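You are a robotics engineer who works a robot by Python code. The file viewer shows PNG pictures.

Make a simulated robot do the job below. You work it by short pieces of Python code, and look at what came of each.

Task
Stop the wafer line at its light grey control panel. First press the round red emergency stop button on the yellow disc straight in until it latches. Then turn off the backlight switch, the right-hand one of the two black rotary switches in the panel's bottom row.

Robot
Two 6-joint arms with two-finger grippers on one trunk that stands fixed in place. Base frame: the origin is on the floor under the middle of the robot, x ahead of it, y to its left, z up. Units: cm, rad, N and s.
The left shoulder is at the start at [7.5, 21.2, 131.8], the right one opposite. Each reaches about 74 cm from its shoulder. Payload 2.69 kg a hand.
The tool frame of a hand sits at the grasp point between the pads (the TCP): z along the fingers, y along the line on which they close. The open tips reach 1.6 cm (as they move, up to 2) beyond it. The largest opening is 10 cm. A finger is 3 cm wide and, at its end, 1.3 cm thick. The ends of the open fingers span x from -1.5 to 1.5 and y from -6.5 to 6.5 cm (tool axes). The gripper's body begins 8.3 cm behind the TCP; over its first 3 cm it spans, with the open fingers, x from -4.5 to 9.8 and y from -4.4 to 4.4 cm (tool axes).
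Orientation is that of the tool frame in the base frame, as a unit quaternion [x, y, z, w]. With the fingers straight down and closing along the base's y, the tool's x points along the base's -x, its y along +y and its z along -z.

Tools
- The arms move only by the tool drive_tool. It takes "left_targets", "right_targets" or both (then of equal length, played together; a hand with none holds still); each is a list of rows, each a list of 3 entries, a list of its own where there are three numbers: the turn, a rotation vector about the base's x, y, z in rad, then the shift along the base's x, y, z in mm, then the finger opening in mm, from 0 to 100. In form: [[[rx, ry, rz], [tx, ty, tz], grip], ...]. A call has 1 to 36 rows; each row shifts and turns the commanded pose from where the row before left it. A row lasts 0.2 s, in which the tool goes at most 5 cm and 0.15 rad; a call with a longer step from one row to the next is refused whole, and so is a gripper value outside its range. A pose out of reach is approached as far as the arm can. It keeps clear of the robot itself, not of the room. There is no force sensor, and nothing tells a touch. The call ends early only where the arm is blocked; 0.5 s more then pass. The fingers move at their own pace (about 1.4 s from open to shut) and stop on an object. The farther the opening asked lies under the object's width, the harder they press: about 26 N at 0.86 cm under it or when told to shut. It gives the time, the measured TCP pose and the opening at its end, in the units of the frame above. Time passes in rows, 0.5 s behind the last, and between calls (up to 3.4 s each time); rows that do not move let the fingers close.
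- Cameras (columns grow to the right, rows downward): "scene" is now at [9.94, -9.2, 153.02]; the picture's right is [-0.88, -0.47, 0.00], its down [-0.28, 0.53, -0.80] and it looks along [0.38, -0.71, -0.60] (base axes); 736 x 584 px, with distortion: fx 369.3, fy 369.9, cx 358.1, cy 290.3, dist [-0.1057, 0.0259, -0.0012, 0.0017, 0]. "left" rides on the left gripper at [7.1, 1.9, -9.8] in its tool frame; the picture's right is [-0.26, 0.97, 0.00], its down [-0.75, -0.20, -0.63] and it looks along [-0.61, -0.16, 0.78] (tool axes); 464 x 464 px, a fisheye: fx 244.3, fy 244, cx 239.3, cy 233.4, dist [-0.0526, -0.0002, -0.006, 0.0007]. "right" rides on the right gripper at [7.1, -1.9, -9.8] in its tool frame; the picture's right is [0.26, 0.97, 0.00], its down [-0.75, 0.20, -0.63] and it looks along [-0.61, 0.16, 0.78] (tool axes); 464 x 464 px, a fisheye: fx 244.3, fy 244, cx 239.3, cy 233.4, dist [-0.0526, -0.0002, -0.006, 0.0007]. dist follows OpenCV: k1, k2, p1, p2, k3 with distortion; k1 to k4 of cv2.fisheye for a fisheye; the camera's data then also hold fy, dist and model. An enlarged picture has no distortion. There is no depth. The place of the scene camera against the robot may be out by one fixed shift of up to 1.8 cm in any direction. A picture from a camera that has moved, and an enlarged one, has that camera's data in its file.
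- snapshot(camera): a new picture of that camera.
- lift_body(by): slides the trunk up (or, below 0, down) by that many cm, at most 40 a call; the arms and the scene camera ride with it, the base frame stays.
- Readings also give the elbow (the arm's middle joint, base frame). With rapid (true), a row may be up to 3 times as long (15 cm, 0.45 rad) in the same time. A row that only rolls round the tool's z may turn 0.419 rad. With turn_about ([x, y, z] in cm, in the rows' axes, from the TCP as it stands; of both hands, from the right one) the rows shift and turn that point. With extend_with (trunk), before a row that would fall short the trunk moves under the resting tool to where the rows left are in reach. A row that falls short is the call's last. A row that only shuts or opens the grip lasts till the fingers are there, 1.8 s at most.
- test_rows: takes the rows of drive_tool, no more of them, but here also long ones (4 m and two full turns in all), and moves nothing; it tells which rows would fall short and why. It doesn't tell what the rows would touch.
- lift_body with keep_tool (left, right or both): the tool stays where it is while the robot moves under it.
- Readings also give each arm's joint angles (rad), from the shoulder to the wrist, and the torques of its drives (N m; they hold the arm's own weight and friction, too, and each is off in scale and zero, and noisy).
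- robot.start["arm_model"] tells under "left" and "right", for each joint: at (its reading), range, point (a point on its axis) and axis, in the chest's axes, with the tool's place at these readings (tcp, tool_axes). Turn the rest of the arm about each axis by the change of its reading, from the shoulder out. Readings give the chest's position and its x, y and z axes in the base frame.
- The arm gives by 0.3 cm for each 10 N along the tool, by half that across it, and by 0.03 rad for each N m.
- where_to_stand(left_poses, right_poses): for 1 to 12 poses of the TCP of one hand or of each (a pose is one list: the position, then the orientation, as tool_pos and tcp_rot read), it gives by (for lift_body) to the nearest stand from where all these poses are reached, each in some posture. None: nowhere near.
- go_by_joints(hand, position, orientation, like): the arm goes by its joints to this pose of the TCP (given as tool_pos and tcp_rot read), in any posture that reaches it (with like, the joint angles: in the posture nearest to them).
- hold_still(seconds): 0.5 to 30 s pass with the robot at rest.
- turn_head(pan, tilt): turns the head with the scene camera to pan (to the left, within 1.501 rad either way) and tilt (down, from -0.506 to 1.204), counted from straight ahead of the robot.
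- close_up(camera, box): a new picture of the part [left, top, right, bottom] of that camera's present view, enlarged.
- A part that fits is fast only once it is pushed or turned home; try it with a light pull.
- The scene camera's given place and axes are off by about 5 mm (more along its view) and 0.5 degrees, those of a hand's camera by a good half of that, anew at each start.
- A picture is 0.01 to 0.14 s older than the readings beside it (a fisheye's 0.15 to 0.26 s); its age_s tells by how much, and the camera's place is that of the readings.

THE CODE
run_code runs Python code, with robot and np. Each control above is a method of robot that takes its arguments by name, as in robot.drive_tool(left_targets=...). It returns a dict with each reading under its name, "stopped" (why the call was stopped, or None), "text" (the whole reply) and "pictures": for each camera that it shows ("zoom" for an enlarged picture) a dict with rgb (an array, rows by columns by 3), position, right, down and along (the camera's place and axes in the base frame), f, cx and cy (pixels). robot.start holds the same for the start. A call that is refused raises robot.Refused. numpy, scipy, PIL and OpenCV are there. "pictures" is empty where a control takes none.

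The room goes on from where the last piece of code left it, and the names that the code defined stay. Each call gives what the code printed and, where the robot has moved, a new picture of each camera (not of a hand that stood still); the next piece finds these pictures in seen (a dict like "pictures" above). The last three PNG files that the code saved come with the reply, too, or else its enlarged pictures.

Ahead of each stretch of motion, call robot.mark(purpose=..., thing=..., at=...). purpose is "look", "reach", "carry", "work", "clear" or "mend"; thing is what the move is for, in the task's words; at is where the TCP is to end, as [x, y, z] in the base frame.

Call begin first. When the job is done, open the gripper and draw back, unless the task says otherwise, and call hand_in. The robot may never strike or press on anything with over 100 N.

Request:
begin()

```text
The code runs in /workdir/runs/start0.
t: 0.0
left_tool_pos: [26.99, 28.77, 130.66]
left_tcp_rot: [-0.001, 1.0, 0.0, 0.001]
left_opening: 10.01
left_joint angles: [0.243, 2.344, 0.0, 2.059, -0.77, 1.45, -2.726]
left_joint torques: [4.63, 5.28, 0.37, -4.25, 0.79, 0.03, 0.05]
left_elbow: [7.22, 41.62, 152.27]
right_tool_pos: [25.61, -28.09, 134.43]
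right_tcp_rot: [0.0, 1.0, 0.0, 0.0]
right_opening: 10.01
right_joint angles: [0.346, 2.389, 0.0, 2.007, -0.686, 1.567, -2.749]
right_joint torques: [3.39, 5.15, 0.17, -3.6, 0.81, 0.04, -0.01]
right_elbow: [5.44, -40.87, 153.13]
trunk travel left (down, up): [-87.5, 6.5]
chest position: [0.04, 0.02, 131.71]
chest axes: [[1.0, 0.0002, -0.0001], [-0.0002, 1.0, 0.0], [0.0001, 0.0, 1.0]]
head pan, tilt: [-1.079, 0.642]
at 0 s; pictures: scene, right, left
```

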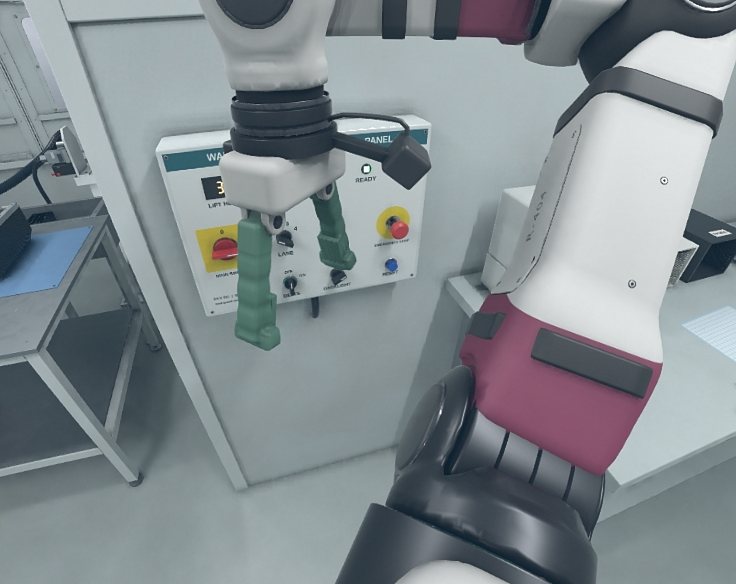

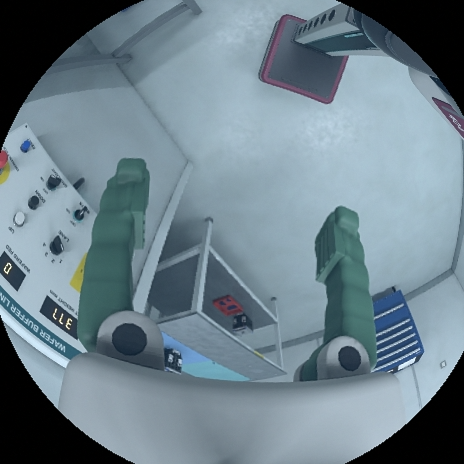

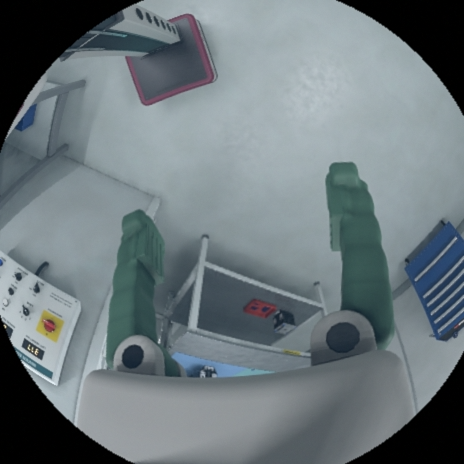

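```python
import numpy as np, cv2
from PIL import Image
print(robot.start.keys())
for k,v in robot.start['pictures'].items():
    print(k,{a:b for a,b in v.items() if a!='rgb'})
print(robot.start['arm_model'])
z1=robot.close_up(camera='scene',box=[150,100,450,340])
z2=robot.close_up(camera='right',box=[0,110,140,370])
z3=robot.close_up(camera='left',box=[0,240,110,400])
for z in (z1,z2,z3):
    print({a:(b if a!='rgb' else b.shape) for a,b in z['pictures']['zoom'].items()})
```

```text
dict_keys(['stopped', 'text', 't', 'left_tool_pos', 'left_tcp_rot', 'left_opening', 'left_joint angles', 'left_joint torques', 'left_elbow', 'right_tool_pos', 'right_tcp_rot', 'right_opening', 'right_joint angles', 'right_joint torques', 'right_elbow', 'trunk travel left (down, up)', 'chest position', 'chest axes', 'head pan, tilt', 'pictures', 'arm_model'])
scene {'position': array([  9.94,  -9.2 , 153.02]), 'right': array([-8.816e-01, -4.721e-01,  1.000e-04]), 'down': array([-0.2828,  0.5281, -0.8007]), 'along': array([ 0.378 , -0.7059, -0.599 ]), 'f': 369.3, 'cx': 358.1, 'cy': 290.3, 'fy': 369.9, 'dist': array([-0.1057,  0.0259, -0.0012,  0.0017,  0.    ]), 'model': 'radial', 'age_s': 0.066}
right {'position': array([ 18.49, -30.05, 144.42]), 'right': array([-0.2585,  0.966 ,  0.    ]), 'down': array([0.7501, 0.2007, 0.6302]), 'along': array([ 0.6088,  0.1629, -0.7764]), 'f': 244.3, 'cx': 239.3, 'cy': 233.4, 'fy': 244.0, 'dist': array([-0.0526, -0.0002, -0.006 ,  0.0007]), 'model': 'fisheye', 'age_s': 0.249}
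left {'position': array([ 19.84,  30.74, 140.56]), 'right': array([ 2.585e-01,  9.660e-01, -1.000e-04]), 'down': array([ 0.7494, -0.2004,  0.6311]), 'along': array([ 0.6096, -0.1631, -0.7757]), 'f': 244.3, 'cx': 239.3, 'cy': 233.4, 'fy': 244.0, 'dist': array([-0.0526, -0.0002, -0.006 ,  0.0007]), 'model': 'fisheye', 'age_s': 0.183}
{'left': {'at': [0.24173, 2.34468, 0.0, 2.05966, -0.76917, 1.45019, -2.72673], 'range': [[-1.15192, 2.96706], [-0.40143, 2.56563], [0.0, 0.0], [0.03491, 2.51327], [-2.86234, 2.86234], [-2.00713, 2.00713], [-3.00197, 3.00197]], 'point': [[6.99, 14.8, 0.01], [7.45, 21.21, 0.06], [6.5, 27.41, 5.98], [6.98, 41.7, 20.43], [14.81, 40.34, 21.49], [27.05, 28.73, 19.56], [27.05, 28.73, 14.06]], 'axis': [[0.0, -0.9553, -0.2955], [0.9709, -0.0708, 0.2288], [0.0, 0.0, 0.0], [0.2131, 0.6913, -0.6905], [-0.9085, 0.4002, 0.1203], [0.4031, 0.9151, -0.0001], [0.0001, 0.0, 1.0]], 'slides': [False, False, False, False, False, False, False], 'tcp': [27.05, 28.73, -0.94], 'tool_axes': [[-1.0, 0.0, 0.0001], [0.0, 1.0, 0.0], [-0.0001, 0.0, -1.0]]}, 'right': {'at': [0.34645, 2.38953, 0.0, 2.00695, -0.68661, 1.568, -2.74837], 'range': [[-1.15192, 2.96706], [-0.40143, 2.56563], [0.0, 0.0], [0.03491, 2.51327], [-2.86234, 2.86234], [-2.00713, 2.00713], [-3.00197, 3.00197]], 'point': [[6.99, -14.8, 0.01], [7.64, -21.19, 0.11], [6.18, -27.16, 6.17], [5.38, -40.82, 21.21], [13.01, -39.54, 23.31], [25.61, -28.15, 23.27], [25.61, -28.15, 17.77]], 'axis': [[0.0, -0.9553, 0.2955], [-0.9406, -0.1003, -0.3244], [0.0, 0.0, 0.0], [-0.2949, 0.7151, 0.6338], [0.9236, 0.3832, -0.0026], [-0.3832, 0.9236, -0.0001], [0.0001, 0.0, -1.0]], 'slides': [False, False, False, False, False, False, False], 'tcp': [25.62, -28.15, 2.77], 'tool_axes': [[-1.0, -0.0001, -0.0001], [-0.0001, 1.0, 0.0],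 [0.0001, 0.0, -1.0]]}}
{'position': array([  9.94,  -9.2 , 153.02]), 'right': array([-8.816e-01, -4.721e-01,  1.000e-04]), 'down': array([-0.2828,  0.5281, -0.8007]), 'along': array([ 0.378 , -0.7059, -0.599 ]), 'f': 849.2, 'cx': 513.8, 'cy': 463.5, 'age_s': 0.066, 'rgb': (582, 736, 3)}
{'position': array([ 18.49, -30.05, 144.42]), 'right': array([-0.2585,  0.966 ,  0.    ]), 'down': array([0.7501, 0.2007, 0.6302]), 'along': array([ 0.6088,  0.1629, -0.7764]), 'f': 108.2, 'cx': 231.8, 'cy': 231.8, 'age_s': 0.249, 'rgb': (464, 464, 3)}
{'position': array([ 19.84,  30.74, 140.56]), 'right': array([ 2.585e-01,  9.660e-01, -1.000e-04]), 'down': array([ 0.7494, -0.2004,  0.6311]), 'along': array([ 0.6096, -0.1631, -0.7757]), 'f': 219.5, 'cx': 470.5, 'cy': -6.9, 'age_s': 0.183, 'rgb': (464, 464, 3)}
at 0 s; pictures: 002_zoom.png, 003_zoom.png, 004_zoom.png
```

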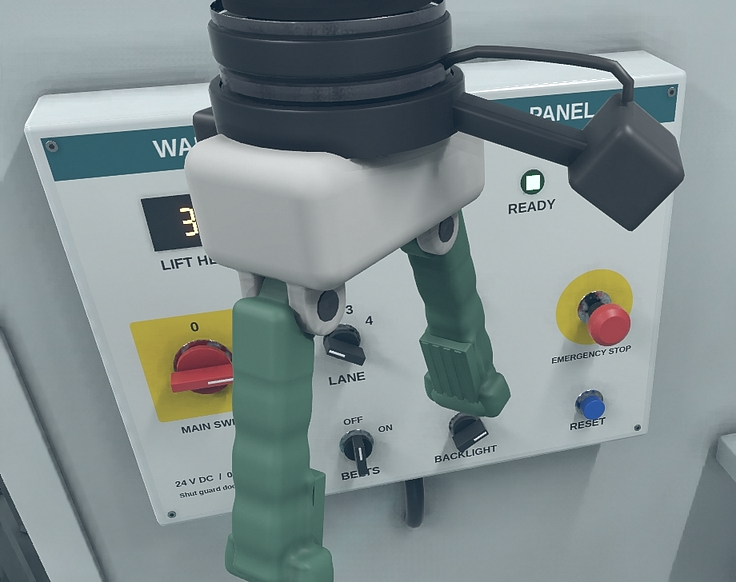

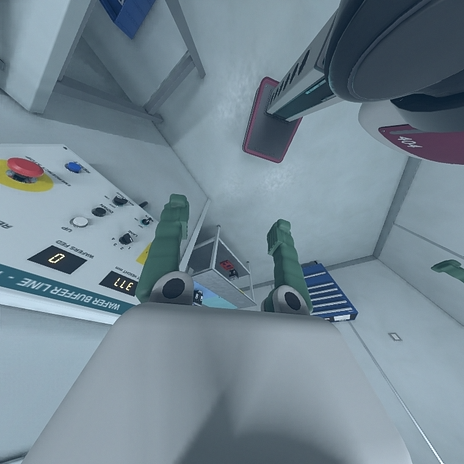

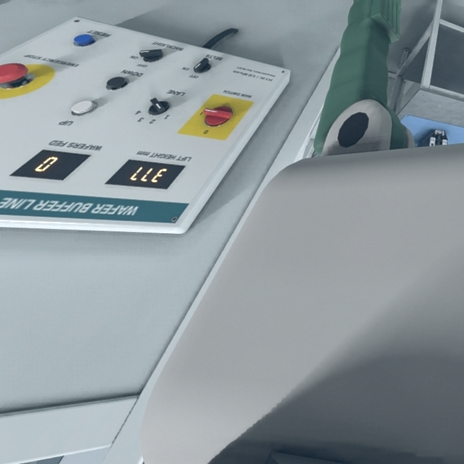

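```python
Z={}
def cu(cam,box,name):
    z=robot.close_up(camera=cam,box=box)['pictures']['zoom']
    Z[name]=z
    print(name,{a:(np.round(b,4).tolist() if a!='rgb' else b.shape) for a,b in z.items()})
    return z
cu('scene',[310,190,430,310],'s1')
cu('right',[0,125,95,230],'r1')
cu('left',[0,240,90,345],'l1')
```

```text
s1 {'position': [9.94, -9.2, 153.02], 'right': [-0.8816, -0.4721, 0.0001], 'down': [-0.2828, 0.5281, -0.8007], 'along': [0.378, -0.7059, -0.599], 'f': 1778.6, 'cx': 310.2, 'cy': 486.9, 'age_s': 0.066, 'rgb': (582, 736, 3)}
r1 {'position': [18.49, -30.05, 144.42], 'right': [-0.2585, 0.966, 0.0], 'down': [0.7501, 0.2007, 0.6302], 'along': [0.6088, 0.1629, -0.7764], 'f': 218.0, 'cx': 467.3, 'cy': 467.3, 'age_s': 0.249, 'rgb': (464, 464, 3)}
l1 {'position': [19.84, 30.74, 140.56], 'right': [0.2585, 0.966, -0.0001], 'down': [0.7494, -0.2004, 0.6311], 'along': [0.6096, -0.1631, -0.7757], 'f': 219.7, 'cx': 470.9, 'cy': -7.3, 'age_s': 0.183, 'rgb': (464, 464, 3)}
at 0 s; pictures: 005_zoom.png, 006_zoom.png, 007_zoom.png
```

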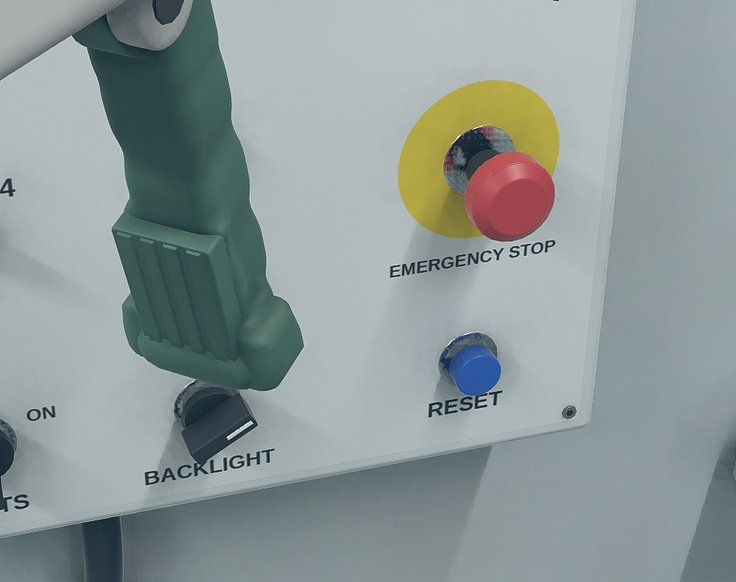

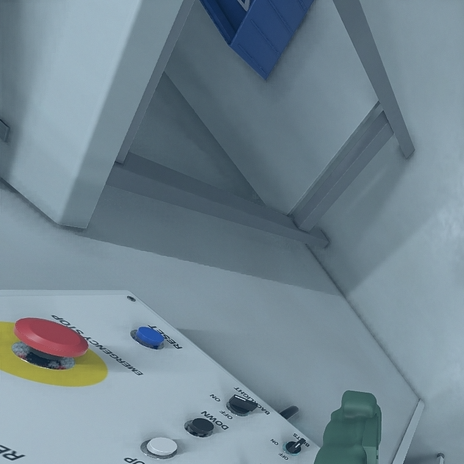

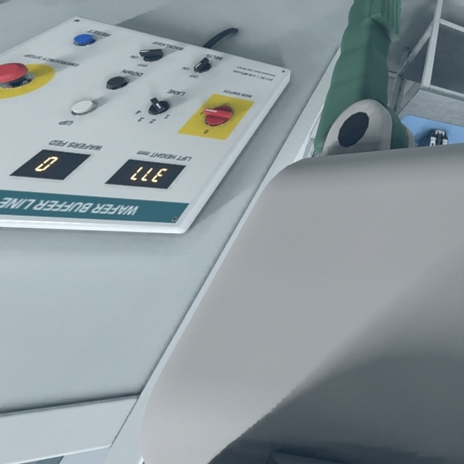

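```python
def ray(p,u,v):
    x=(u-p['cx'])/p['f']; y=(v-p['cy'])/p.get('fy',p['f'])
    m=p.get('model')
    if m=='radial':
        K=np.array([[p['f'],0,p['cx']],[0,p['fy'],p['cy']],[0,0,1]])
        x,y=cv2.undistortPoints(np.array([[[u,v]]],float),K,np.array(p['dist'],float))[0,0]
        d=np.array([x,y,1])
    elif m=='fisheye':
        r=np.hypot(x,y); th=r;k=p['dist']
        for _ in range(30):
            th=r/(1+k[0]*th**2+k[1]*th**4+k[2]*th**6+k[3]*th**8)
        d=np.array([np.sin(th)*x/r,np.sin(th)*y/r,np.cos(th)])
    else: d=np.array([x,y,1])
    d=d[0]*np.array(p['right'])+d[1]*np.array(p['down'])+d[2]*np.array(p['along'])
    return np.array(p['position'],float),d/np.linalg.norm(d)
def proj(p,X):
    X=np.asarray(X,float)-p['position']
    x,y,z=X@p['right'],X@p['down'],X@p['along']
    m=p.get('model')
    if m=='fisheye':
        r=np.hypot(x,y);th=np.arctan2(r,z);k=p['dist']
        rd=th*(1+k[0]*th**2+k[1]*th**4+k[2]*th**6+k[3]*th**8)
        a,b=rd*x/r,rd*y/r
    elif m=='radial':
        a,b=x/z,y/z;k1,k2,p1,p2,k3=p['dist'];r2=a*a+b*b;c=1+k1*r2+k2*r2**2+k3*r2**3
        a,b=a*c+2*p1*a*b+p2*(r2+2*a*a),b*c+p1*(r2+2*b*b)+2*p2*a*b
    else: a,b=x/z,y/z
    return np.stack([p['f']*a+p['cx'],p.get('fy',p['f'])*b+p['cy']],-1)
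def tri(rs):
    A=np.zeros((3,3));b=np.zeros(3)
    for o,d in rs:
        M=np.eye(3)-np.outer(d,d);A+=M;b+=M@o
    X=np.linalg.solve(A,b)
    return X,[round(float(np.linalg.norm(np.cross(X-o,d))),2) for o,d in rs]
S0=z1['pictures']['zoom']
print('estop',tri([ray(Z['s1'],516,201),ray(Z['r1'],53,333),ray(Z['l1'],8,70)]))
print('reset',tri([ray(Z['s1'],478,374),ray(Z['r1'],151,334),ray(Z['l1'],83,39)]))
print('screw BR',tri([ray(Z['s1'],569,412),ray(Z['r1'],132,298),ray(Z['l1'],76,20)]))
print('screw BL',tri([ray(S0,172,514),ray(Z['l1'],283,70)]))
print('screw TL',tri([ray(S0,52,146),ray(Z['l1'],174,219)]))
print('backlight',tri([ray(Z['s1'],226,439),ray(Z['r1'],245,401),ray(Z['l1'],150,53)]))
print('yellow',tri([ray(Z['s1'],479,159),ray(Z['r1'],43,356)]))
cu('right',[10,170,100,260],'r2')
cu('left',[0,255,55,310],'l2')
cu('scene',[260,240,370,320],'s2')
```

```text
estop (array([ 35.50253596, -77.19062304, 114.43226752]), [0.78, 0.59, 0.2])
reset (array([ 37.35854733, -78.14384722, 104.05202464]), [0.66, 0.67, 0.22])
screw BR (array([ 33.986008  , -83.2417703 ,  99.55441945]), [0.86, 0.61, 0.27])
screw BL (array([ 69.55752925, -49.69405335,  98.76362137]), [0.31, 0.31])
screw TL (array([ 68.86542358, -48.77939171, 134.64035624]), [0.04, 0.04])
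backlight (array([ 45.84083607, -67.40110262, 104.21688399]), [0.5, 0.6, 0.37])
yellow (array([ 32.22795702, -64.04738013, 123.86411754]), [0.11, 0.11])
r2 {'position': [18.49, -30.05, 144.42], 'right': [-0.2585, 0.966, 0.0], 'down': [0.7501, 0.2007, 0.6302], 'along': [0.6088, 0.1629, -0.7764], 'f': 471.1, 'cx': 773.8, 'cy': 296.3, 'age_s': 0.249, 'rgb': (464, 464, 3)}
l2 {'position': [19.84, 30.74, 140.56], 'right': [0.2585, 0.966, -0.0001], 'down': [0.7494, -0.2004, 0.6311], 'along': [0.6096, -0.1631, -0.7757], 'f': 497.1, 'cx': 958.4, 'cy': 49.2, 'age_s': 0.183, 'rgb': (464, 464, 3)}
s2 {'position': [9.94, -9.2, 153.02], 'right': [-0.8816, -0.4721, 0.0001], 'down': [-0.2828, 0.5281, -0.8007], 'along': [0.378, -0.7059, -0.599], 'f': 2447.0, 'cx': 657.2, 'cy': 359.7, 'age_s': 0.066, 'rgb': (582, 736, 3)}
at 0 s; pictures: 008_zoom.png, 009_zoom.png, 010_zoom.png
```

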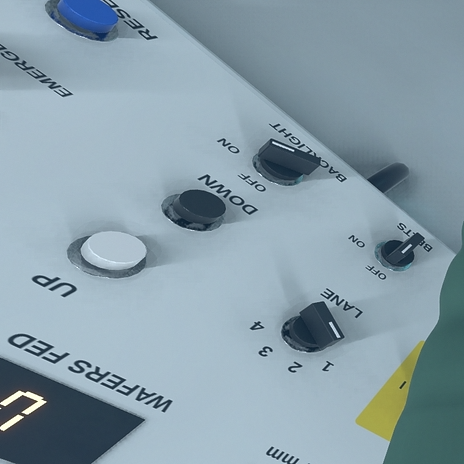

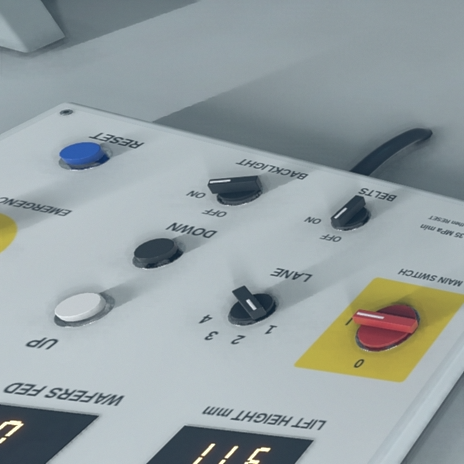

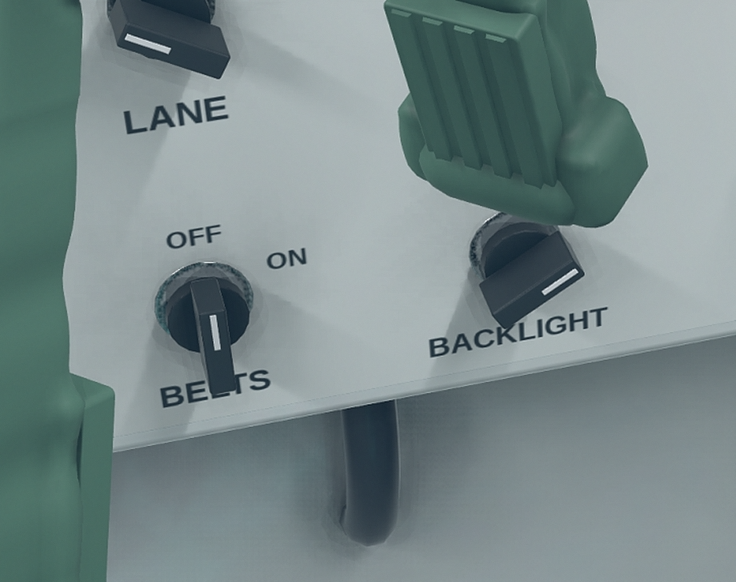

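```python
from scipy.optimize import least_squares
from scipy.spatial.transform import Rotation as Rot
cu('scene',[405,110,445,145],'sTR');cu('scene',[150,140,195,175],'sTL');cu('scene',[195,295,235,325],'sBL')
r=[ray(S0,*p)[1] for p in [(52,146),(671,92),(172,514),(637,428)]]
h=np.cross(np.cross(r[0],r[1]),np.cross(r[2],r[3]));h/=np.linalg.norm(h)
v=np.cross(np.cross(r[0],r[2]),np.cross(r[1],r[3]));v/=np.linalg.norm(v)
print(h,v,h@v,np.cross(h,v),np.degrees(np.arctan2(h[1],h[0])))
```

```text
sTR {'position': [9.94, -9.2, 153.02], 'right': [-0.8816, -0.4721, 0.0001], 'down': [-0.2828, 0.5281, -0.8007], 'along': [0.378, -0.7059, -0.599], 'f': 5132.4, 'cx': -583.1, 'cy': 2602.1, 'age_s': 0.066, 'rgb': (582, 736, 3)}
sTL {'position': [9.94, -9.2, 153.02], 'right': [-0.8816, -0.4721, 0.0001], 'down': [-0.2828, 0.5281, -0.8007], 'along': [0.378, -0.7059, -0.599], 'f': 5132.4, 'cx': 3064.2, 'cy': 2212.4, 'age_s': 0.066, 'rgb': (582, 736, 3)}
sBL {'position': [9.94, -9.2, 153.02], 'right': [-0.8816, -0.4721, 0.0001], 'down': [-0.2828, 0.5281, -0.8007], 'along': [0.378, -0.7059, -0.599], 'f': 5132.4, 'cx': 2396.7, 'cy': 10.8, 'age_s': 0.066, 'rgb': (582, 736, 3)}
[ 0.70516517  0.70901115 -0.00672899] [-6.86362880e-04 -8.43943129e-03 -9.99964152e-01] 0.0002610997592405505 [-0.70904252  0.70514451 -0.00546455] 45.15582070467304
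at 0 s; pictures: 011_zoom.png, 012_zoom.png, 013_zoom.png
```

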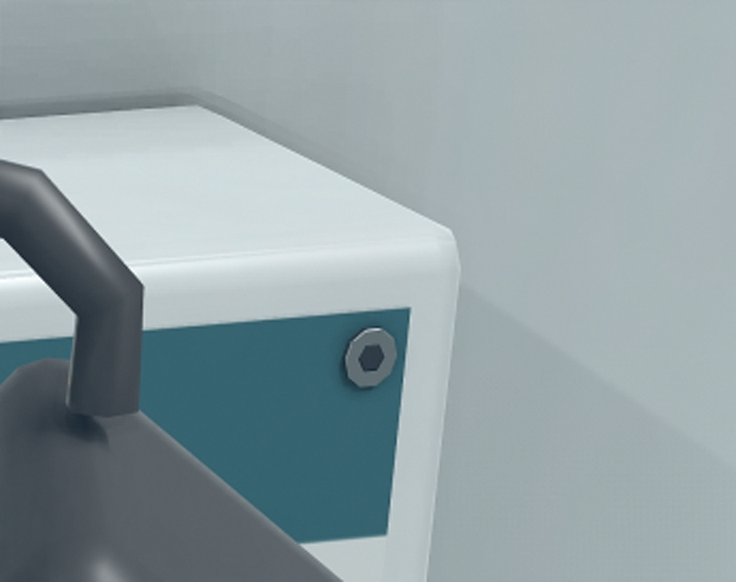

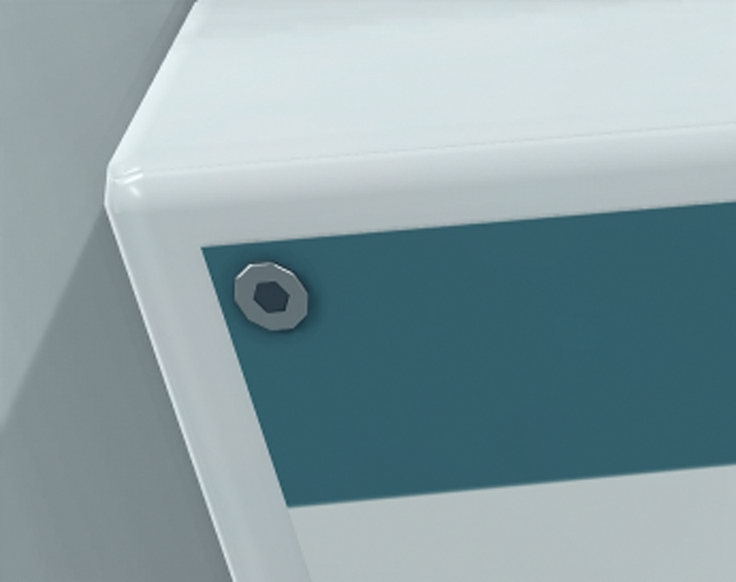

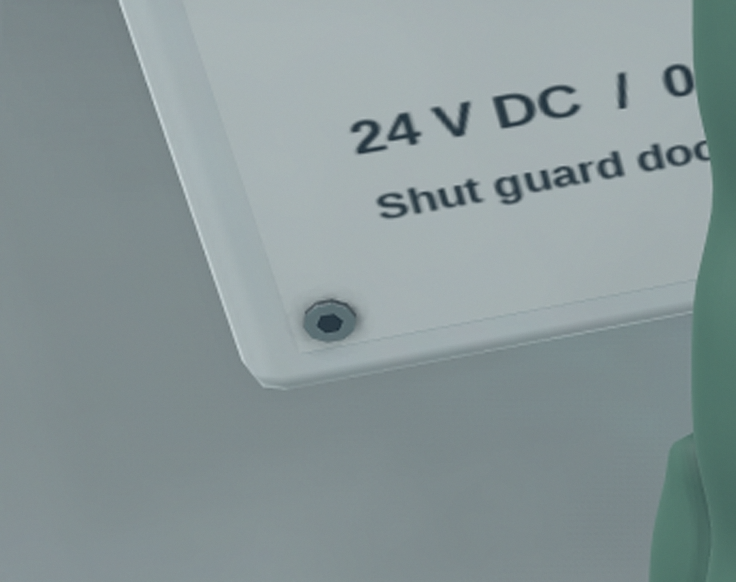

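```python
yaw=np.radians(45.15)
U=np.array([-np.cos(yaw),-np.sin(yaw),0]); V=np.array([0,0,1.]); N=np.array([-np.sin(yaw),np.cos(yaw),0])
def pc(X): return np.array([X@U,X@V,X@N])
def pw(c): return c[0]*U+c[1]*V+c[2]*N
for nm,X in dict(es=[35.5,-77.19,114.43],rs=[37.36,-78.14,104.05],BR=[33.99,-83.24,99.55],BL=[69.56,-49.69,98.76],TL=[68.87,-48.78,134.64],bl=[45.84,-67.4,104.2]).items(): print(nm,pc(np.array(X)).round(2))
def rect(p,n,u0,u1,v0,v1,s):
    uu,vv=np.meshgrid(np.arange(u0,u1,1/s),np.arange(v1,v0,-1/s))
    X=uu[...,None]*U+vv[...,None]*V+n*N
    m=proj(p,X).astype(np.float32)
    return cv2.remap(np.ascontiguousarray(p['rgb']),m[...,0],m[...,1],cv2.INTER_CUBIC)
P=robot.start['pictures']
ims=[rect(p,-83,-18,40,94,140,10) for p in (S0,P['right'],P['left'],Z['l2'])]
Image.fromarray(np.vstack([np.hstack(ims[:2]),np.hstack(ims[2:])])).save('rect.png')
```

```text
es [ 29.69 114.43 -79.61]
rs [ 29.05 104.05 -81.6 ]
BR [ 35.04  99.55 -82.8 ]
BL [-13.83  98.76 -84.36]
TL [-13.99 134.64 -83.23]
bl [ 15.45 104.2  -80.03]
at 0 s; pictures: rect.png
```

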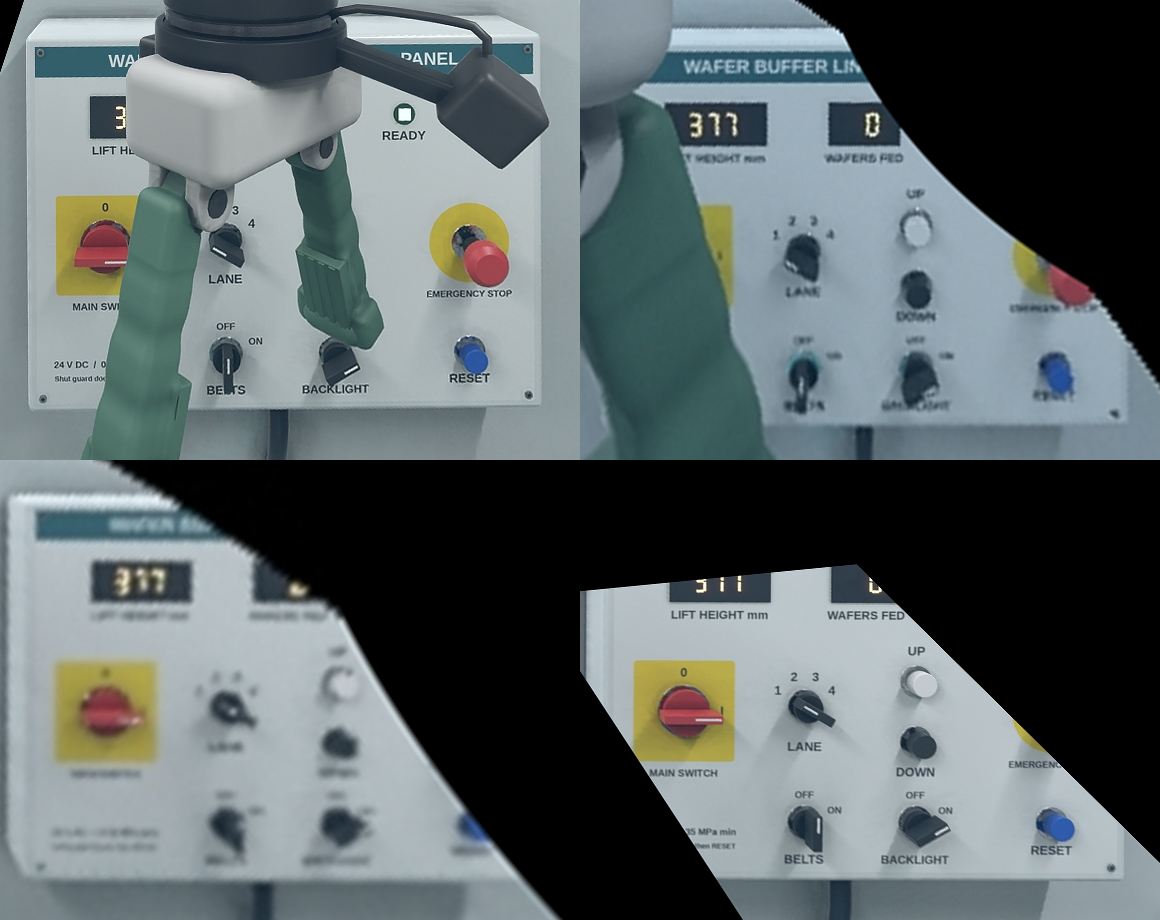

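```python
AM=robot.start['arm_model']['right']
chest=np.array(robot.start['chest position'])
def fk(q,ch=chest,pts=False):
    R=np.eye(3);t=np.zeros(3);out=[]
    for i in range(7):
        p=np.array(AM['point'][i]);out.append(R@p+t+ch)
        a=np.array(AM['axis'][i])
        if np.linalg.norm(a)<.5: continue
        Ri=Rot.from_rotvec(a/np.linalg.norm(a)*(q[i]-AM['at'][i])).as_matrix()
        t=R@(p-Ri@p)+t;R=R@Ri
    T=R@np.array(AM['tcp'])+t+ch;RT=R@np.array(AM['tool_axes']).T
    return (T,RT,out) if pts else (T,RT)
idx=[0,1,3,4,5,6]
lo=np.array(AM['range'])[idx,0];hi=np.array(AM['range'])[idx,1]
def ik(p,R,q0,ch=chest):
    def f(x):
        q=np.zeros(7);q[idx]=x
        T,RT=fk(q,ch)
        return np.r_[T-p,20*Rot.from_matrix(RT@R.T).as_rotvec()]
    s=least_squares(f,np.clip(np.array(q0)[idx],lo+1e-4,hi-1e-4),bounds=(lo,hi))
    q=np.zeros(7);q[idx]=s.x
    return q,np.linalg.norm(s.fun)
def Rtool(phi,pitch=0):
    # phi: direction of tool x, clockwise from up as seen from the front
    z=-N; x=np.cos(phi)*V+np.sin(phi)*U
    R=np.column_stack([x,np.cross(z,x),z])
    return Rot.from_rotvec(-U*pitch).as_matrix()@R
q0=np.array(robot.start['right_joint angles'])
p0=np.array(robot.start['right_tool_pos']);R0=Rot.from_quat(robot.start['right_tcp_rot']).as_matrix()
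print(pc(p0), Rtool(0,.3)[:,2])
rng=np.random.default_rng(0)
for nm,c,phis in [('pre',[29,114.8,-68],[0,90,180,270]),('es',[29,114.8,-78],[0,180]),('bl',[15.5,103.5,-80],[0,60,180,240])]:
  for ph in phis:
    sols=[]
    for k in range(14):
        qq=q0.copy()
        if k: qq[idx]=rng.uniform(lo,hi)
        q,e=ik(pw(c),Rtool(np.radians(ph)),qq)
        if e<.05 and not any(np.abs(q-s).max()<.02 for s in sols): sols.append(q)
    print(nm,ph,'turn',round(np.linalg.norm(Rot.from_matrix(Rtool(np.radians(ph))@R0.T).as_rotvec()),2))
    for s in sols: print('   ',s.round(2),'elbow',fk(s,pts=True)[2][3].round(0))
```

```text
[  1.8530282  134.43       -37.96691305] [ 0.67729111 -0.67375408 -0.29552021]
pre 0 turn 2.6
    [-0.97  1.45  0.    1.52 -1.06 -0.94 -0.23] elbow [ -3. -49. 132.]
    [-1.03  1.78  0.    1.9   2.51  1.25  2.69] elbow [  5. -49. 138.]
pre 90 turn 1.72
    [-0.97  1.45  0.    1.52 -1.06 -0.93  1.34] elbow [ -3. -49. 132.]
    [-1.03  1.78  0.    1.9   2.51  1.25 -2.02] elbow [  5. -49. 137.]
pre 180 turn 1.72
    [-0.97  1.45  0.    1.52 -1.06 -0.93  2.91] elbow [ -3. -49. 132.]
    [-1.03  1.78  0.    1.9   2.51  1.25 -0.45] elbow [  4. -49. 137.]
pre 270 turn 2.59
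    [-1.03  1.78  0.    1.9   2.51  1.25  1.12] elbow [  5. -49. 137.]
    [-0.97  1.45  0.    1.52 -1.06 -0.93 -1.8 ] elbow [ -3. -49. 132.]
es 0 turn 2.6
    [-0.42  1.31  0.    1.02 -1.44 -0.46 -0.09] elbow [  3. -49. 125.]
    [-0.47  1.48  0.    1.46  2.47  0.66  2.36] elbow [  4. -50. 129.]
es 180 turn 1.72
    [-0.47  1.47  0.    1.45  2.47  0.66 -0.78] elbow [  4. -50. 129.]
bl 0 turn 2.6
    [ 0.09  0.85  0.    0.75 -1.82 -0.46 -0.31] elbow [ 12. -43. 113.]
    [0.04 0.92 0.   1.25 2.24 0.56 1.88] elbow [ 11. -44. 114.]
bl 60 turn 1.95
    [ 0.09  0.85  0.    0.75 -1.82 -0.46  0.73] elbow [ 12. -43. 113.]
    [0.04 0.92 0.   1.25 2.24 0.56 2.92] elbow [ 11. -44. 114.]
bl 180 turn 1.72
    [ 0.09  0.85  0.    0.75 -1.82 -0.46  2.83] elbow [ 12. -43. 113.]
    [ 0.04  0.92  0.    1.25  2.24  0.56 -1.26] elbow [ 11. -44. 114.]
bl 240 turn 2.25
    [ 0.09  0.85  0.    0.75 -1.82 -0.46 -2.41] elbow [ 12. -43. 113.]
    [ 0.04  0.92  0.    1.25  2.24  0.56 -0.22] elbow [ 11. -44. 114.]
at 0 s; pictures: none, as the robot has not moved
```

```python
pre=pw([29.0,114.6,-66.]);Rpre=Rtool(0)
qpre,e=ik(pre,Rpre,[-0.97,1.45,0,1.52,-1.06,-0.94,-0.23]);print(qpre.round(2),e,pre)
for s in np.linspace(0,1,11):
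    q=q0+(qpre-q0)*s
    T,RT,o=fk(q,pts=True)
    cam=T+RT@np.array([7.1,-1.9,-9.8])
    line=p0+(pre-p0)*np.clip((T-p0)@(pre-p0)/((pre-p0)@(pre-p0)),0,1)
    print(round(s,1),T.round(0),'pc',pc(T).round(0),'z',RT[:,2].round(2),'cam',pc(cam).round(0),'elbow',o[3].round(0),'wr',o[5].round(0),'dev',np.linalg.norm(T-line).round(1))
# table and box beside the panel
o,d=ray(P['scene'],447,281)
for zz in (75,85,95): print('table corner',zz,pc(o+d*(zz-o[2])/d[2]).round(0))
o,d=ray(P['scene'],502,190)
for nn in (-80,-90): print('box',pc(o+d*(nn-o@N)/(d@N)).round(0))
```

```text
[-1.05  1.46  0.    1.6  -1.04 -1.02 -0.23] 5.663026217783246e-13 [ 26.33872516 -67.10641964 114.6       ]
0.0 [ 26. -28. 134.] pc [  2. 134. -38.] z [ 0.  0. -1.] cam [  8. 144. -34.] elbow [  5. -41. 153.] wr [ 26. -28. 155.] dev 0.1
0.1 [ 32. -28. 132.] pc [ -3. 132. -42.] z [ 0.15  0.16 -0.98] cam [  4. 140. -37.] elbow [  8. -43. 151.] wr [ 29. -31. 152.] dev 6.4
0.2 [ 37. -29. 129.] pc [ -6. 129. -46.] z [ 0.3   0.27 -0.91] cam [  1. 137. -39.] elbow [  9. -44. 149.] wr [ 31. -34. 148.] dev 12.2
0.3 [ 42. -30. 127.] pc [ -8. 127. -51.] z [ 0.47  0.32 -0.82] cam [ -3. 134. -43.] elbow [ 10. -46. 146.] wr [ 32. -37. 144.] dev 17.0
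0.4 [ 45. -34. 124.] pc [ -8. 124. -56.] z [ 0.63  0.3  -0.72] cam [ -4. 132. -47.] elbow [ 10. -47. 144.] wr [ 33. -40. 139.] dev 20.6
0.5 [ 47. -39. 122.] pc [ -6. 122. -61.] z [ 0.76  0.21 -0.61] cam [ -4. 130. -52.] elbow [  9. -48. 141.] wr [ 32. -43. 134.] dev 22.6
0.6 [ 48. -45. 119.] pc [ -2. 119. -65.] z [ 0.86  0.05 -0.5 ] cam [ -1. 127. -56.] elbow [  8. -49. 138.] wr [ 30. -46. 129.] dev 22.5
0.7 [ 45. -51. 117.] pc [  4. 117. -68.] z [ 0.91 -0.15 -0.4 ] cam [  4. 125. -60.] elbow [  6. -50. 136.] wr [ 27. -48. 125.] dev 20.1
0.8 [ 41. -58. 115.] pc [ 12. 115. -70.] z [ 0.89 -0.36 -0.28] cam [ 11. 123. -61.] elbow [  3. -50. 134.] wr [ 23. -50. 121.] dev 15.4
0.9 [ 34. -63. 114.] pc [ 20. 114. -69.] z [ 0.82 -0.55 -0.15] cam [ 19. 122. -60.] elbow [  0. -49. 133.] wr [ 18. -52. 117.] dev 8.5
1.0 [ 26. -67. 115.] pc [ 29. 115. -66.] z [ 0.71 -0.71  0.  ] cam [ 27. 122. -56.] elbow [ -3. -49. 133.] wr [ 12. -53. 115.] dev 0.0
table corner 75 [  63.   75. -109.]
table corner 85 [ 55.  85. -97.]
table corner 95 [ 47.  95. -85.]
box [ 54. 122. -80.]
box [ 62. 117. -90.]
at 0 s; pictures: none, as the robot has not moved
```

```python
def rows_from(poses,p_start,R_start,grips):
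    rows=[];p=p_start;R=R_start
    for (pp,RR),g in zip(poses,grips):
        rows.append([Rot.from_matrix(RR@R.T).as_rotvec().tolist(),((pp-p)*10).tolist(),float(g)])
        p,R=pp,RR
    return rows
def ease(n,a=.2):
    t=np.linspace(0,1,1001);v=np.minimum(1,np.minimum(t,1-t)/a);v=np.sin(v*np.pi/2)
    s=np.cumsum(v);s/=s[-1];return np.interp(np.arange(1,n+1)/n,t,s)
print('slerp to camera-below')
R180=Rtool(np.pi);rv=Rot.from_matrix(R180@R0.T).as_rotvec();q=q0.copy()
for s in np.linspace(0,1,17):
    q,e=ik(p0+(pre-p0)*s,Rot.from_rotvec(rv*s).as_matrix()@R0,q);print(round(s,2),q.round(2),round(e,2))
print('wrist-linear, straight TCP')
def wl(s,qs,pth):
    w=q0+(qpre-q0)*s
    def f(x):
        q=w.copy();q[[0,1,3]]=x;return fk(q)[0]-pth
    r=least_squares(f,np.clip(qs[[0,1,3]],lo[:3]+1e-4,hi[:3]-1e-4),bounds=(lo[:3],hi[:3]));q=w.copy();q[[0,1,3]]=r.x
    return q,np.linalg.norm(r.fun)
q=q0.copy();Rp=R0
for s in np.linspace(0,1,17):
    q,e=wl(s,q,p0+(pre-p0)*s);T,RT,o=fk(q,pts=True)
    print(round(s,2),q.round(2),round(e,2),RT[:,2].round(2),round(np.linalg.norm(Rot.from_matrix(RT@Rp.T).as_rotvec()),2),o[3].round(0),o[5].round(0));Rp=RT
```

```text
slerp to camera-below
0.0 [ 0.35  2.39  0.    2.01 -0.69  1.57 -2.75] 0.0
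0.06 [ 0.52  2.15  0.    2.06 -0.9   1.69 -2.55] 0.0
0.12 [ 0.78  1.8   0.    2.11 -1.11  2.01 -2.29] 0.85
0.19 [ 0.76  1.81  0.    2.15 -1.21  2.01 -2.27] 2.82
0.25 [ 0.72  1.83  0.    2.2  -1.31  1.99 -2.22] 4.71
0.31 [ 0.65  1.87  0.    2.28 -1.43  1.93 -2.15] 6.45
0.38 [ 0.54  1.93  0.    2.38 -1.57  1.84 -2.02] 7.98
0.44 [ 0.32  2.06  0.    2.51 -1.77  1.66 -1.8 ] 9.11
0.5 [ 0.02  2.22  0.    2.51 -2.    1.45 -1.55] 9.83
0.56 [-0.33  2.37  0.    2.51 -2.33  1.34 -1.17] 10.03
0.62 [-0.72  2.44  0.    2.51 -2.74  1.46 -0.74] 9.58
0.69 [-0.89  2.47  0.    2.51 -2.86  1.6  -0.54] 8.71
0.75 [-1.02  2.54  0.    2.45 -2.86  1.64 -0.37] 8.48
0.81 [-1.14  2.57  0.    2.3  -2.86  1.62 -0.24] 8.29
0.88 [-1.15  2.53  0.    2.19 -2.86  1.55 -0.23] 8.24
0.94 [-1.15  2.47  0.    2.07 -2.86  1.47 -0.23] 8.49
1.0 [-1.15  2.42  0.    1.97 -2.86  1.39 -0.22] 9.07
wrist-linear, straight TCP
0.0 [ 0.35  2.39  0.    2.01 -0.69  1.57 -2.75] 0.0 [-0. -0. -1.] 0.0 [  5. -41. 153.] [ 26. -28. 155.]
0.06 [ 0.21  2.57  0.    2.06 -0.71  1.41 -2.59] 2.75 [-0.   -0.14 -0.99] 0.25 [  6. -37. 156.] [ 27. -25. 153.]
0.12 [ 0.1   2.57  0.    2.09 -0.73  1.24 -2.43] 6.44 [ 0.03 -0.11 -0.99] 0.16 [  8. -37. 156.] [ 28. -26. 150.]
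0.19 [-0.04  2.57  0.    2.09 -0.75  1.08 -2.28] 9.96 [ 0.06 -0.08 -1.  ] 0.18 [ 10. -37. 156.] [ 30. -27. 147.]
0.25 [-0.2   2.57  0.    2.06 -0.78  0.92 -2.12] 13.25 [ 0.08 -0.05 -1.  ] 0.2 [ 13. -37. 155.] [ 32. -28. 143.]
0.31 [-0.37  2.57  0.    2.01 -0.8   0.76 -1.96] 16.21 [ 0.11 -0.04 -0.99] 0.21 [ 16. -37. 154.] [ 33. -30. 140.]
0.38 [-0.54  2.57  0.    1.94 -0.82  0.6  -1.8 ] 18.78 [ 0.16 -0.05 -0.99] 0.22 [ 18. -38. 152.] [ 35. -32. 136.]
0.44 [-0.64  2.13  0.    1.76 -0.84  0.44 -1.65] 20.15 [ 0.42  0.09 -0.9 ] 0.64 [ 12. -46. 144.] [ 32. -44. 131.]
0.5 [-0.7   1.97  0.    1.7  -0.87  0.27 -1.49] 20.46 [ 0.56  0.03 -0.83] 0.36 [ 10. -48. 141.] [ 29. -47. 128.]
0.56 [-0.76  1.85  0.    1.66 -0.89  0.11 -1.33] 19.97 [ 0.65 -0.07 -0.75] 0.3 [  7. -49. 139.] [ 27. -50. 125.]
0.62 [-0.81  1.77  0.    1.63 -0.91 -0.05 -1.18] 18.8 [ 0.72 -0.18 -0.67] 0.27 [  5. -50. 137.] [ 24. -51. 122.]
0.69 [-0.86  1.69  0.    1.61 -0.93 -0.21 -1.02] 16.99 [ 0.75 -0.3  -0.58] 0.25 [  4. -50. 136.] [ 22. -52. 120.]
0.75 [-0.9   1.63  0.    1.6  -0.95 -0.37 -0.86] 14.6 [ 0.77 -0.41 -0.49] 0.24 [  2. -50. 135.] [ 19. -53. 119.]
0.81 [-0.94  1.58  0.    1.59 -0.98 -0.53 -0.7 ] 11.66 [ 0.77 -0.51 -0.38] 0.23 [  0. -49. 134.] [ 17. -53. 117.]
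0.88 [-0.98  1.53  0.    1.59 -1.   -0.7  -0.55] 8.22 [ 0.76 -0.59 -0.26] 0.22 [ -1. -49. 133.] [ 15. -53. 116.]
0.94 [-1.01  1.49  0.    1.59 -1.02 -0.86 -0.39] 4.32 [ 0.74 -0.66 -0.13] 0.21 [ -2. -49. 133.] [ 13. -53. 115.]
1.0 [-1.03  1.44  0.    1.6  -1.04 -1.02 -0.23] 0.0 [ 0.7  -0.71  0.01] 0.22 [ -3. -48. 132.] [ 12. -53. 114.]
at 0 s; pictures: none, as the robot has not moved
```

```python
for c,ph in [([29,114.6,-66],0),([25,114.6,-66],0),([22,114.6,-66],0),([25,116,-67],0),([25,114.6,-68],0),([22,114.6,-68],0)]:
    pp=pw(c);qq,e=ik(pp,Rtool(np.radians(ph)),qpre)
    dev=[];nmin=[];L=0;Tp=p0
    for s in np.linspace(0,1,41):
        T,RT=fk(q0+(qq-q0)*s)
        line=p0+(pp-p0)*np.clip((T-p0)@(pp-p0)/((pp-p0)@(pp-p0)),0,1);dev.append(np.linalg.norm(T-line))
        nmin.append(min((T+RT@np.array([a,b,2]))@N for a in(-1.5,1.5) for b in (-6.5,6.5)));L+=np.linalg.norm(T-Tp);Tp=T
    print(c,qq.round(2),round(max(dev),1),round(min(nmin),1),round(L))
```

```text
[29, 114.6, -66] [-1.05  1.46  0.    1.6  -1.04 -1.02 -0.23] 22.8 -74.7 69
[25, 114.6, -66] [-0.91  1.38  0.    1.71 -0.98 -1.   -0.48] 21.8 -73.5 66
[22, 114.6, -66] [-0.79  1.28  0.    1.78 -0.94 -0.98 -0.69] 21.2 -72.9 64
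[25, 116, -67] [-0.97  1.49  0.    1.71 -0.92 -1.04 -0.41] 21.8 -74.1 66
[25, 114.6, -68] [-0.83  1.36  0.    1.63 -0.99 -0.92 -0.49] 21.7 -75.1 67
[22, 114.6, -68] [-0.72  1.27  0.    1.7  -0.94 -0.91 -0.7 ] 21.1 -74.5 65
at 0 s; pictures: none, as the robot has not moved
```

```python
from scipy.optimize import minimize
pre=pw([28.6,114.6,-68.]);Rpre=Rtool(0)
qpre,e=ik(pre,Rpre,qpre)
def bez(x,s):
    a=q0+(qpre-q0)/3;b=q0+2*(qpre-q0)/3
    a=a.copy();b=b.copy();a[idx]+=x[:6];b[idx]+=x[6:]
    return (1-s)**3*q0+3*(1-s)**2*s*a+3*(1-s)*s*s*b+s**3*qpre
def res(x):
    Q=[bez(x,s) for s in np.linspace(0,1,15)];F=[fk(q) for q in Q];r=[]
    for i in range(14):
        r+=list((F[i+1][0]-F[i][0])/12)+list(Rot.from_matrix(F[i+1][1]@F[i][1].T).as_rotvec())+list(.6*(Q[i+1]-Q[i])[idx])
        r+=list(5*np.maximum(0,Q[i][idx]-(hi-.15)))+list(5*np.maximum(0,lo+.1-Q[i][idx]))
        r.append(max(0,-68-F[i][0]@N))
    return np.array(r)
sol=least_squares(res,np.zeros(12));xb=sol.x
ss=np.linspace(0,1,301);Q=[bez(xb,s) for s in ss];F=[fk(q) for q in Q]
dl=[max(np.linalg.norm(F[i+1][0]-F[i][0])/4.5,np.linalg.norm(Rot.from_matrix(F[i+1][1]@F[i][1].T).as_rotvec())/.14) for i in range(300)]
cl=np.r_[0,np.cumsum(dl)];print('rows min',cl[-1],'len',sum(np.linalg.norm(F[i+1][0]-F[i][0]) for i in range(300)))
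nr=int(np.ceil(cl[-1]/0.89))
sv=np.interp(ease(nr,.15)*cl[-1],cl,ss)
poses=[fk(bez(xb,s)) for s in sv]
poses=[(p,Rot.from_matrix(R).as_matrix()) for p,R in poses]
for s,(p,R) in zip(sv,poses): print(bez(xb,s).round(2),pc(p).round(1),R[:,2].round(2),fk(bez(xb,s),pts=True)[2][3].round(0))
grips=np.interp(np.arange(nr),[0,4,14,nr],[100,100,0,0])
rows1=rows_from(poses,p0,R0,grips)
print(nr,max(np.linalg.norm(r[0]) for r in rows1),max(np.linalg.norm(r[1]) for r in rows1))
print(robot.test_rows(right_targets=rows1)['text'])
```

```text
rows min 27.870165606351847 len 61.712243588686675
[ 0.33  2.38  0.    2.   -0.69  1.56 -2.73] [  1.8 134.3 -38.4] [-0.  0. -1.] [  6. -41. 153.]
[ 0.3   2.37  0.    1.98 -0.71  1.55 -2.69] [  1.7 133.7 -39.3] [-0.    0.01 -1.  ] [  6. -41. 153.]
[ 0.24  2.35  0.    1.95 -0.74  1.52 -2.61] [  1.5 132.8 -40.8] [-0.    0.02 -1.  ] [  7. -42. 152.]
[ 0.18  2.32  0.    1.92 -0.78  1.48 -2.53] [  1.1 131.4 -42.7] [ 0.01  0.03 -1.  ] [  8. -42. 152.]
[ 0.1   2.28  0.    1.89 -0.82  1.41 -2.43] [  0.8 129.6 -44.8] [ 0.03  0.05 -1.  ] [  9. -43. 151.]
[ 0.03  2.25  0.    1.86 -0.87  1.34 -2.34] [  0.4 127.7 -46.9] [ 0.07  0.06 -1.  ] [  9. -44. 150.]
[-0.04  2.21  0.    1.84 -0.9   1.25 -2.24] [ 1.000e-01  1.257e+02 -4.890e+01] [ 0.11  0.08 -0.99] [ 10. -44. 149.]
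[-0.11  2.17  0.    1.82 -0.94  1.16 -2.15] [ -0.  123.7 -50.9] [ 0.16  0.09 -0.98] [ 10. -45. 148.]
[-0.17  2.13  0.    1.8  -0.98  1.06 -2.06] [-1.000e-01  1.217e+02 -5.280e+01] [ 0.22  0.1  -0.97] [ 11. -46. 146.]
[-0.23  2.09  0.    1.78 -1.01  0.96 -1.98] [-1.000e-01  1.199e+02 -5.450e+01] [ 0.28  0.1  -0.96] [ 11. -46. 145.]
[-0.29  2.05  0.    1.76 -1.04  0.85 -1.89] [ 1.000e-01  1.181e+02 -5.620e+01] [ 0.34  0.1  -0.93] [ 11. -47. 144.]
[-0.35  2.01  0.    1.75 -1.07  0.74 -1.81] [  0.4 116.5 -57.8] [ 0.41  0.1  -0.91] [ 10. -48. 143.]
[-0.41  1.97  0.    1.73 -1.1   0.63 -1.73] [  0.8 115.1 -59.2] [ 0.47  0.08 -0.88] [ 10. -48. 142.]
[-0.46  1.93  0.    1.72 -1.12  0.52 -1.65] [  1.5 113.8 -60.5] [ 0.54  0.07 -0.84] [  9. -48. 141.]
[-0.51  1.9   0.    1.71 -1.15  0.4  -1.57] [  2.2 112.8 -61.8] [ 0.6   0.05 -0.8 ] [  9. -49. 140.]
[-0.56  1.86  0.    1.7  -1.17  0.29 -1.49] [  3.1 112.  -62.9] [ 0.66  0.02 -0.76] [  8. -49. 139.]
[-0.6   1.82  0.    1.69 -1.18  0.18 -1.41] [  4.2 111.3 -63.9] [ 0.71 -0.02 -0.71] [  7. -49. 138.]
[-0.64  1.78  0.    1.68 -1.2   0.07 -1.33] [  5.4 110.9 -64.8] [ 0.76 -0.05 -0.65] [  7. -50. 137.]
[-0.69  1.75  0.    1.67 -1.21 -0.03 -1.25] [  6.8 110.7 -65.5] [ 0.8 -0.1 -0.6] [  6. -50. 136.]
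[-0.72  1.71  0.    1.66 -1.21 -0.14 -1.17] [  8.3 110.6 -66.2] [ 0.83 -0.15 -0.54] [  5. -50. 136.]
[-0.76  1.68  0.    1.65 -1.22 -0.24 -1.09] [  9.9 110.7 -66.7] [ 0.86 -0.2  -0.48] [  4. -50. 135.]
[-0.79  1.65  0.    1.64 -1.22 -0.34 -1.  ] [ 11.7 110.9 -67.2] [ 0.88 -0.25 -0.41] [  3. -50. 134.]
[-0.82  1.61  0.    1.63 -1.22 -0.43 -0.92] [ 13.6 111.2 -67.5] [ 0.88 -0.31 -0.35] [  2. -50. 134.]
[-0.85  1.58  0.    1.62 -1.21 -0.53 -0.84] [ 15.5 111.6 -67.8] [ 0.89 -0.36 -0.29] [  1. -50. 133.]
[-0.87  1.55  0.    1.61 -1.2  -0.61 -0.75] [ 17.6 112.1 -67.9] [ 0.88 -0.42 -0.23] [  0. -49. 133.]
[-0.9   1.53  0.    1.6  -1.18 -0.69 -0.66] [ 19.7 112.7 -68. ] [ 0.86 -0.48 -0.17] [ -0. -49. 133.]
[-0.91  1.5   0.    1.58 -1.16 -0.76 -0.57] [ 21.8 113.2 -68. ] [ 0.83 -0.54 -0.12] [ -1. -49. 132.]
[-0.93  1.47  0.    1.57 -1.14 -0.82 -0.48] [ 23.9 113.7 -68. ] [ 0.8  -0.59 -0.08] [ -2. -49. 132.]
[-0.94  1.45  0.    1.55 -1.11 -0.87 -0.39] [ 25.8 114.1 -68. ] [ 0.77 -0.64 -0.04] [ -2. -49. 132.]
[-0.94  1.44  0.    1.54 -1.08 -0.9  -0.32] [ 27.3 114.4 -68. ] [ 0.74 -0.68 -0.02] [ -3. -49. 131.]
[-0.94  1.43  0.    1.53 -1.06 -0.92 -0.28] [ 28.3 114.6 -68. ] [ 0.72 -0.7  -0.  ] [ -3. -49. 131.]
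[-0.94  1.43  0.    1.53 -1.06 -0.93 -0.26] [ 28.6 114.6 -68. ] [ 0.71 -0.71  0.  ] [ -3. -49. 131.]
32 0.13684844053211015 28.65723262707224
every row is in reach
at 0 s; pictures: scene
```

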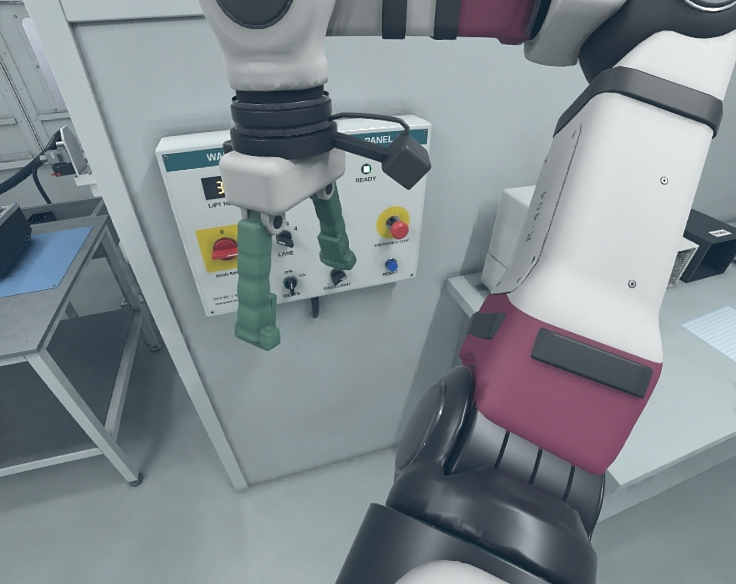

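```python
def show(r):
    p=np.array(r['right_tool_pos']);R=Rot.from_quat(r['right_tcp_rot']).as_matrix()
    print('t',r['t'],'stopped',r['stopped'],'pc',pc(p).round(2),'z',pc(R[:,2]).round(3),'x',pc(R[:,0]).round(3),'open',r['right_opening'])
    print(' q',r['right_joint angles'],'tau',r['right_joint torques'],'chest',r['chest position'])
    return p,R
robot.mark(purpose='reach',thing='emergency stop button',at=pre.tolist())
r1=robot.drive_tool(right_targets=rows1)
print(r1['text']);p1,R1=show(r1)
```

```text
t: 6.7
left_tool_pos: [26.99, 28.75, 130.66]
left_tcp_rot: [-0.001, 1.0, 0.0, 0.001]
left_opening: 10.01
left_joint angles: [0.243, 2.346, 0.0, 2.058, -0.768, 1.452, -2.728]
left_joint torques: [4.85, 5.34, 0.2, -4.08, 0.77, -0.01, 0.08]
left_elbow: [7.22, 41.62, 152.27]
right_tool_pos: [28.15, -68.18, 114.73]
right_tcp_rot: [0.655, -0.271, 0.651, 0.271]
right_opening: 0.01
right_joint angles: [-0.953, 1.442, 0.0, 1.538, -1.044, -0.93, -0.265]
right_joint torques: [-0.33, 6.66, 0.19, 0.0, 0.35, -1.07, -0.07]
right_elbow: [-2.71, -48.78, 131.56]
right joints allow a turn about the tool's z of: [3.142, -2.618]
trunk travel left (down, up): [-87.5, 6.5]
chest position: [0.09, -0.01, 131.64]
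chest axes: [[1.0, 0.0, 0.0], [0.0, 1.0, 0.0001], [0.0, -0.0001, 1.0]]
head pan, tilt: [-1.079, 0.642]
t 6.7 stopped None pc [ 28.48 114.73 -68.04] z [ 0.004 -0.005 -1.   ] x [-0.002  1.    -0.005] open 0.01
 q [-0.953, 1.442, 0.0, 1.538, -1.044, -0.93, -0.265] tau [-0.33, 6.66, 0.19, 0.0, 0.35, -1.07, -0.07] chest [0.09, -0.01, 131.64]
at 7 s; pictures: scene, right
```

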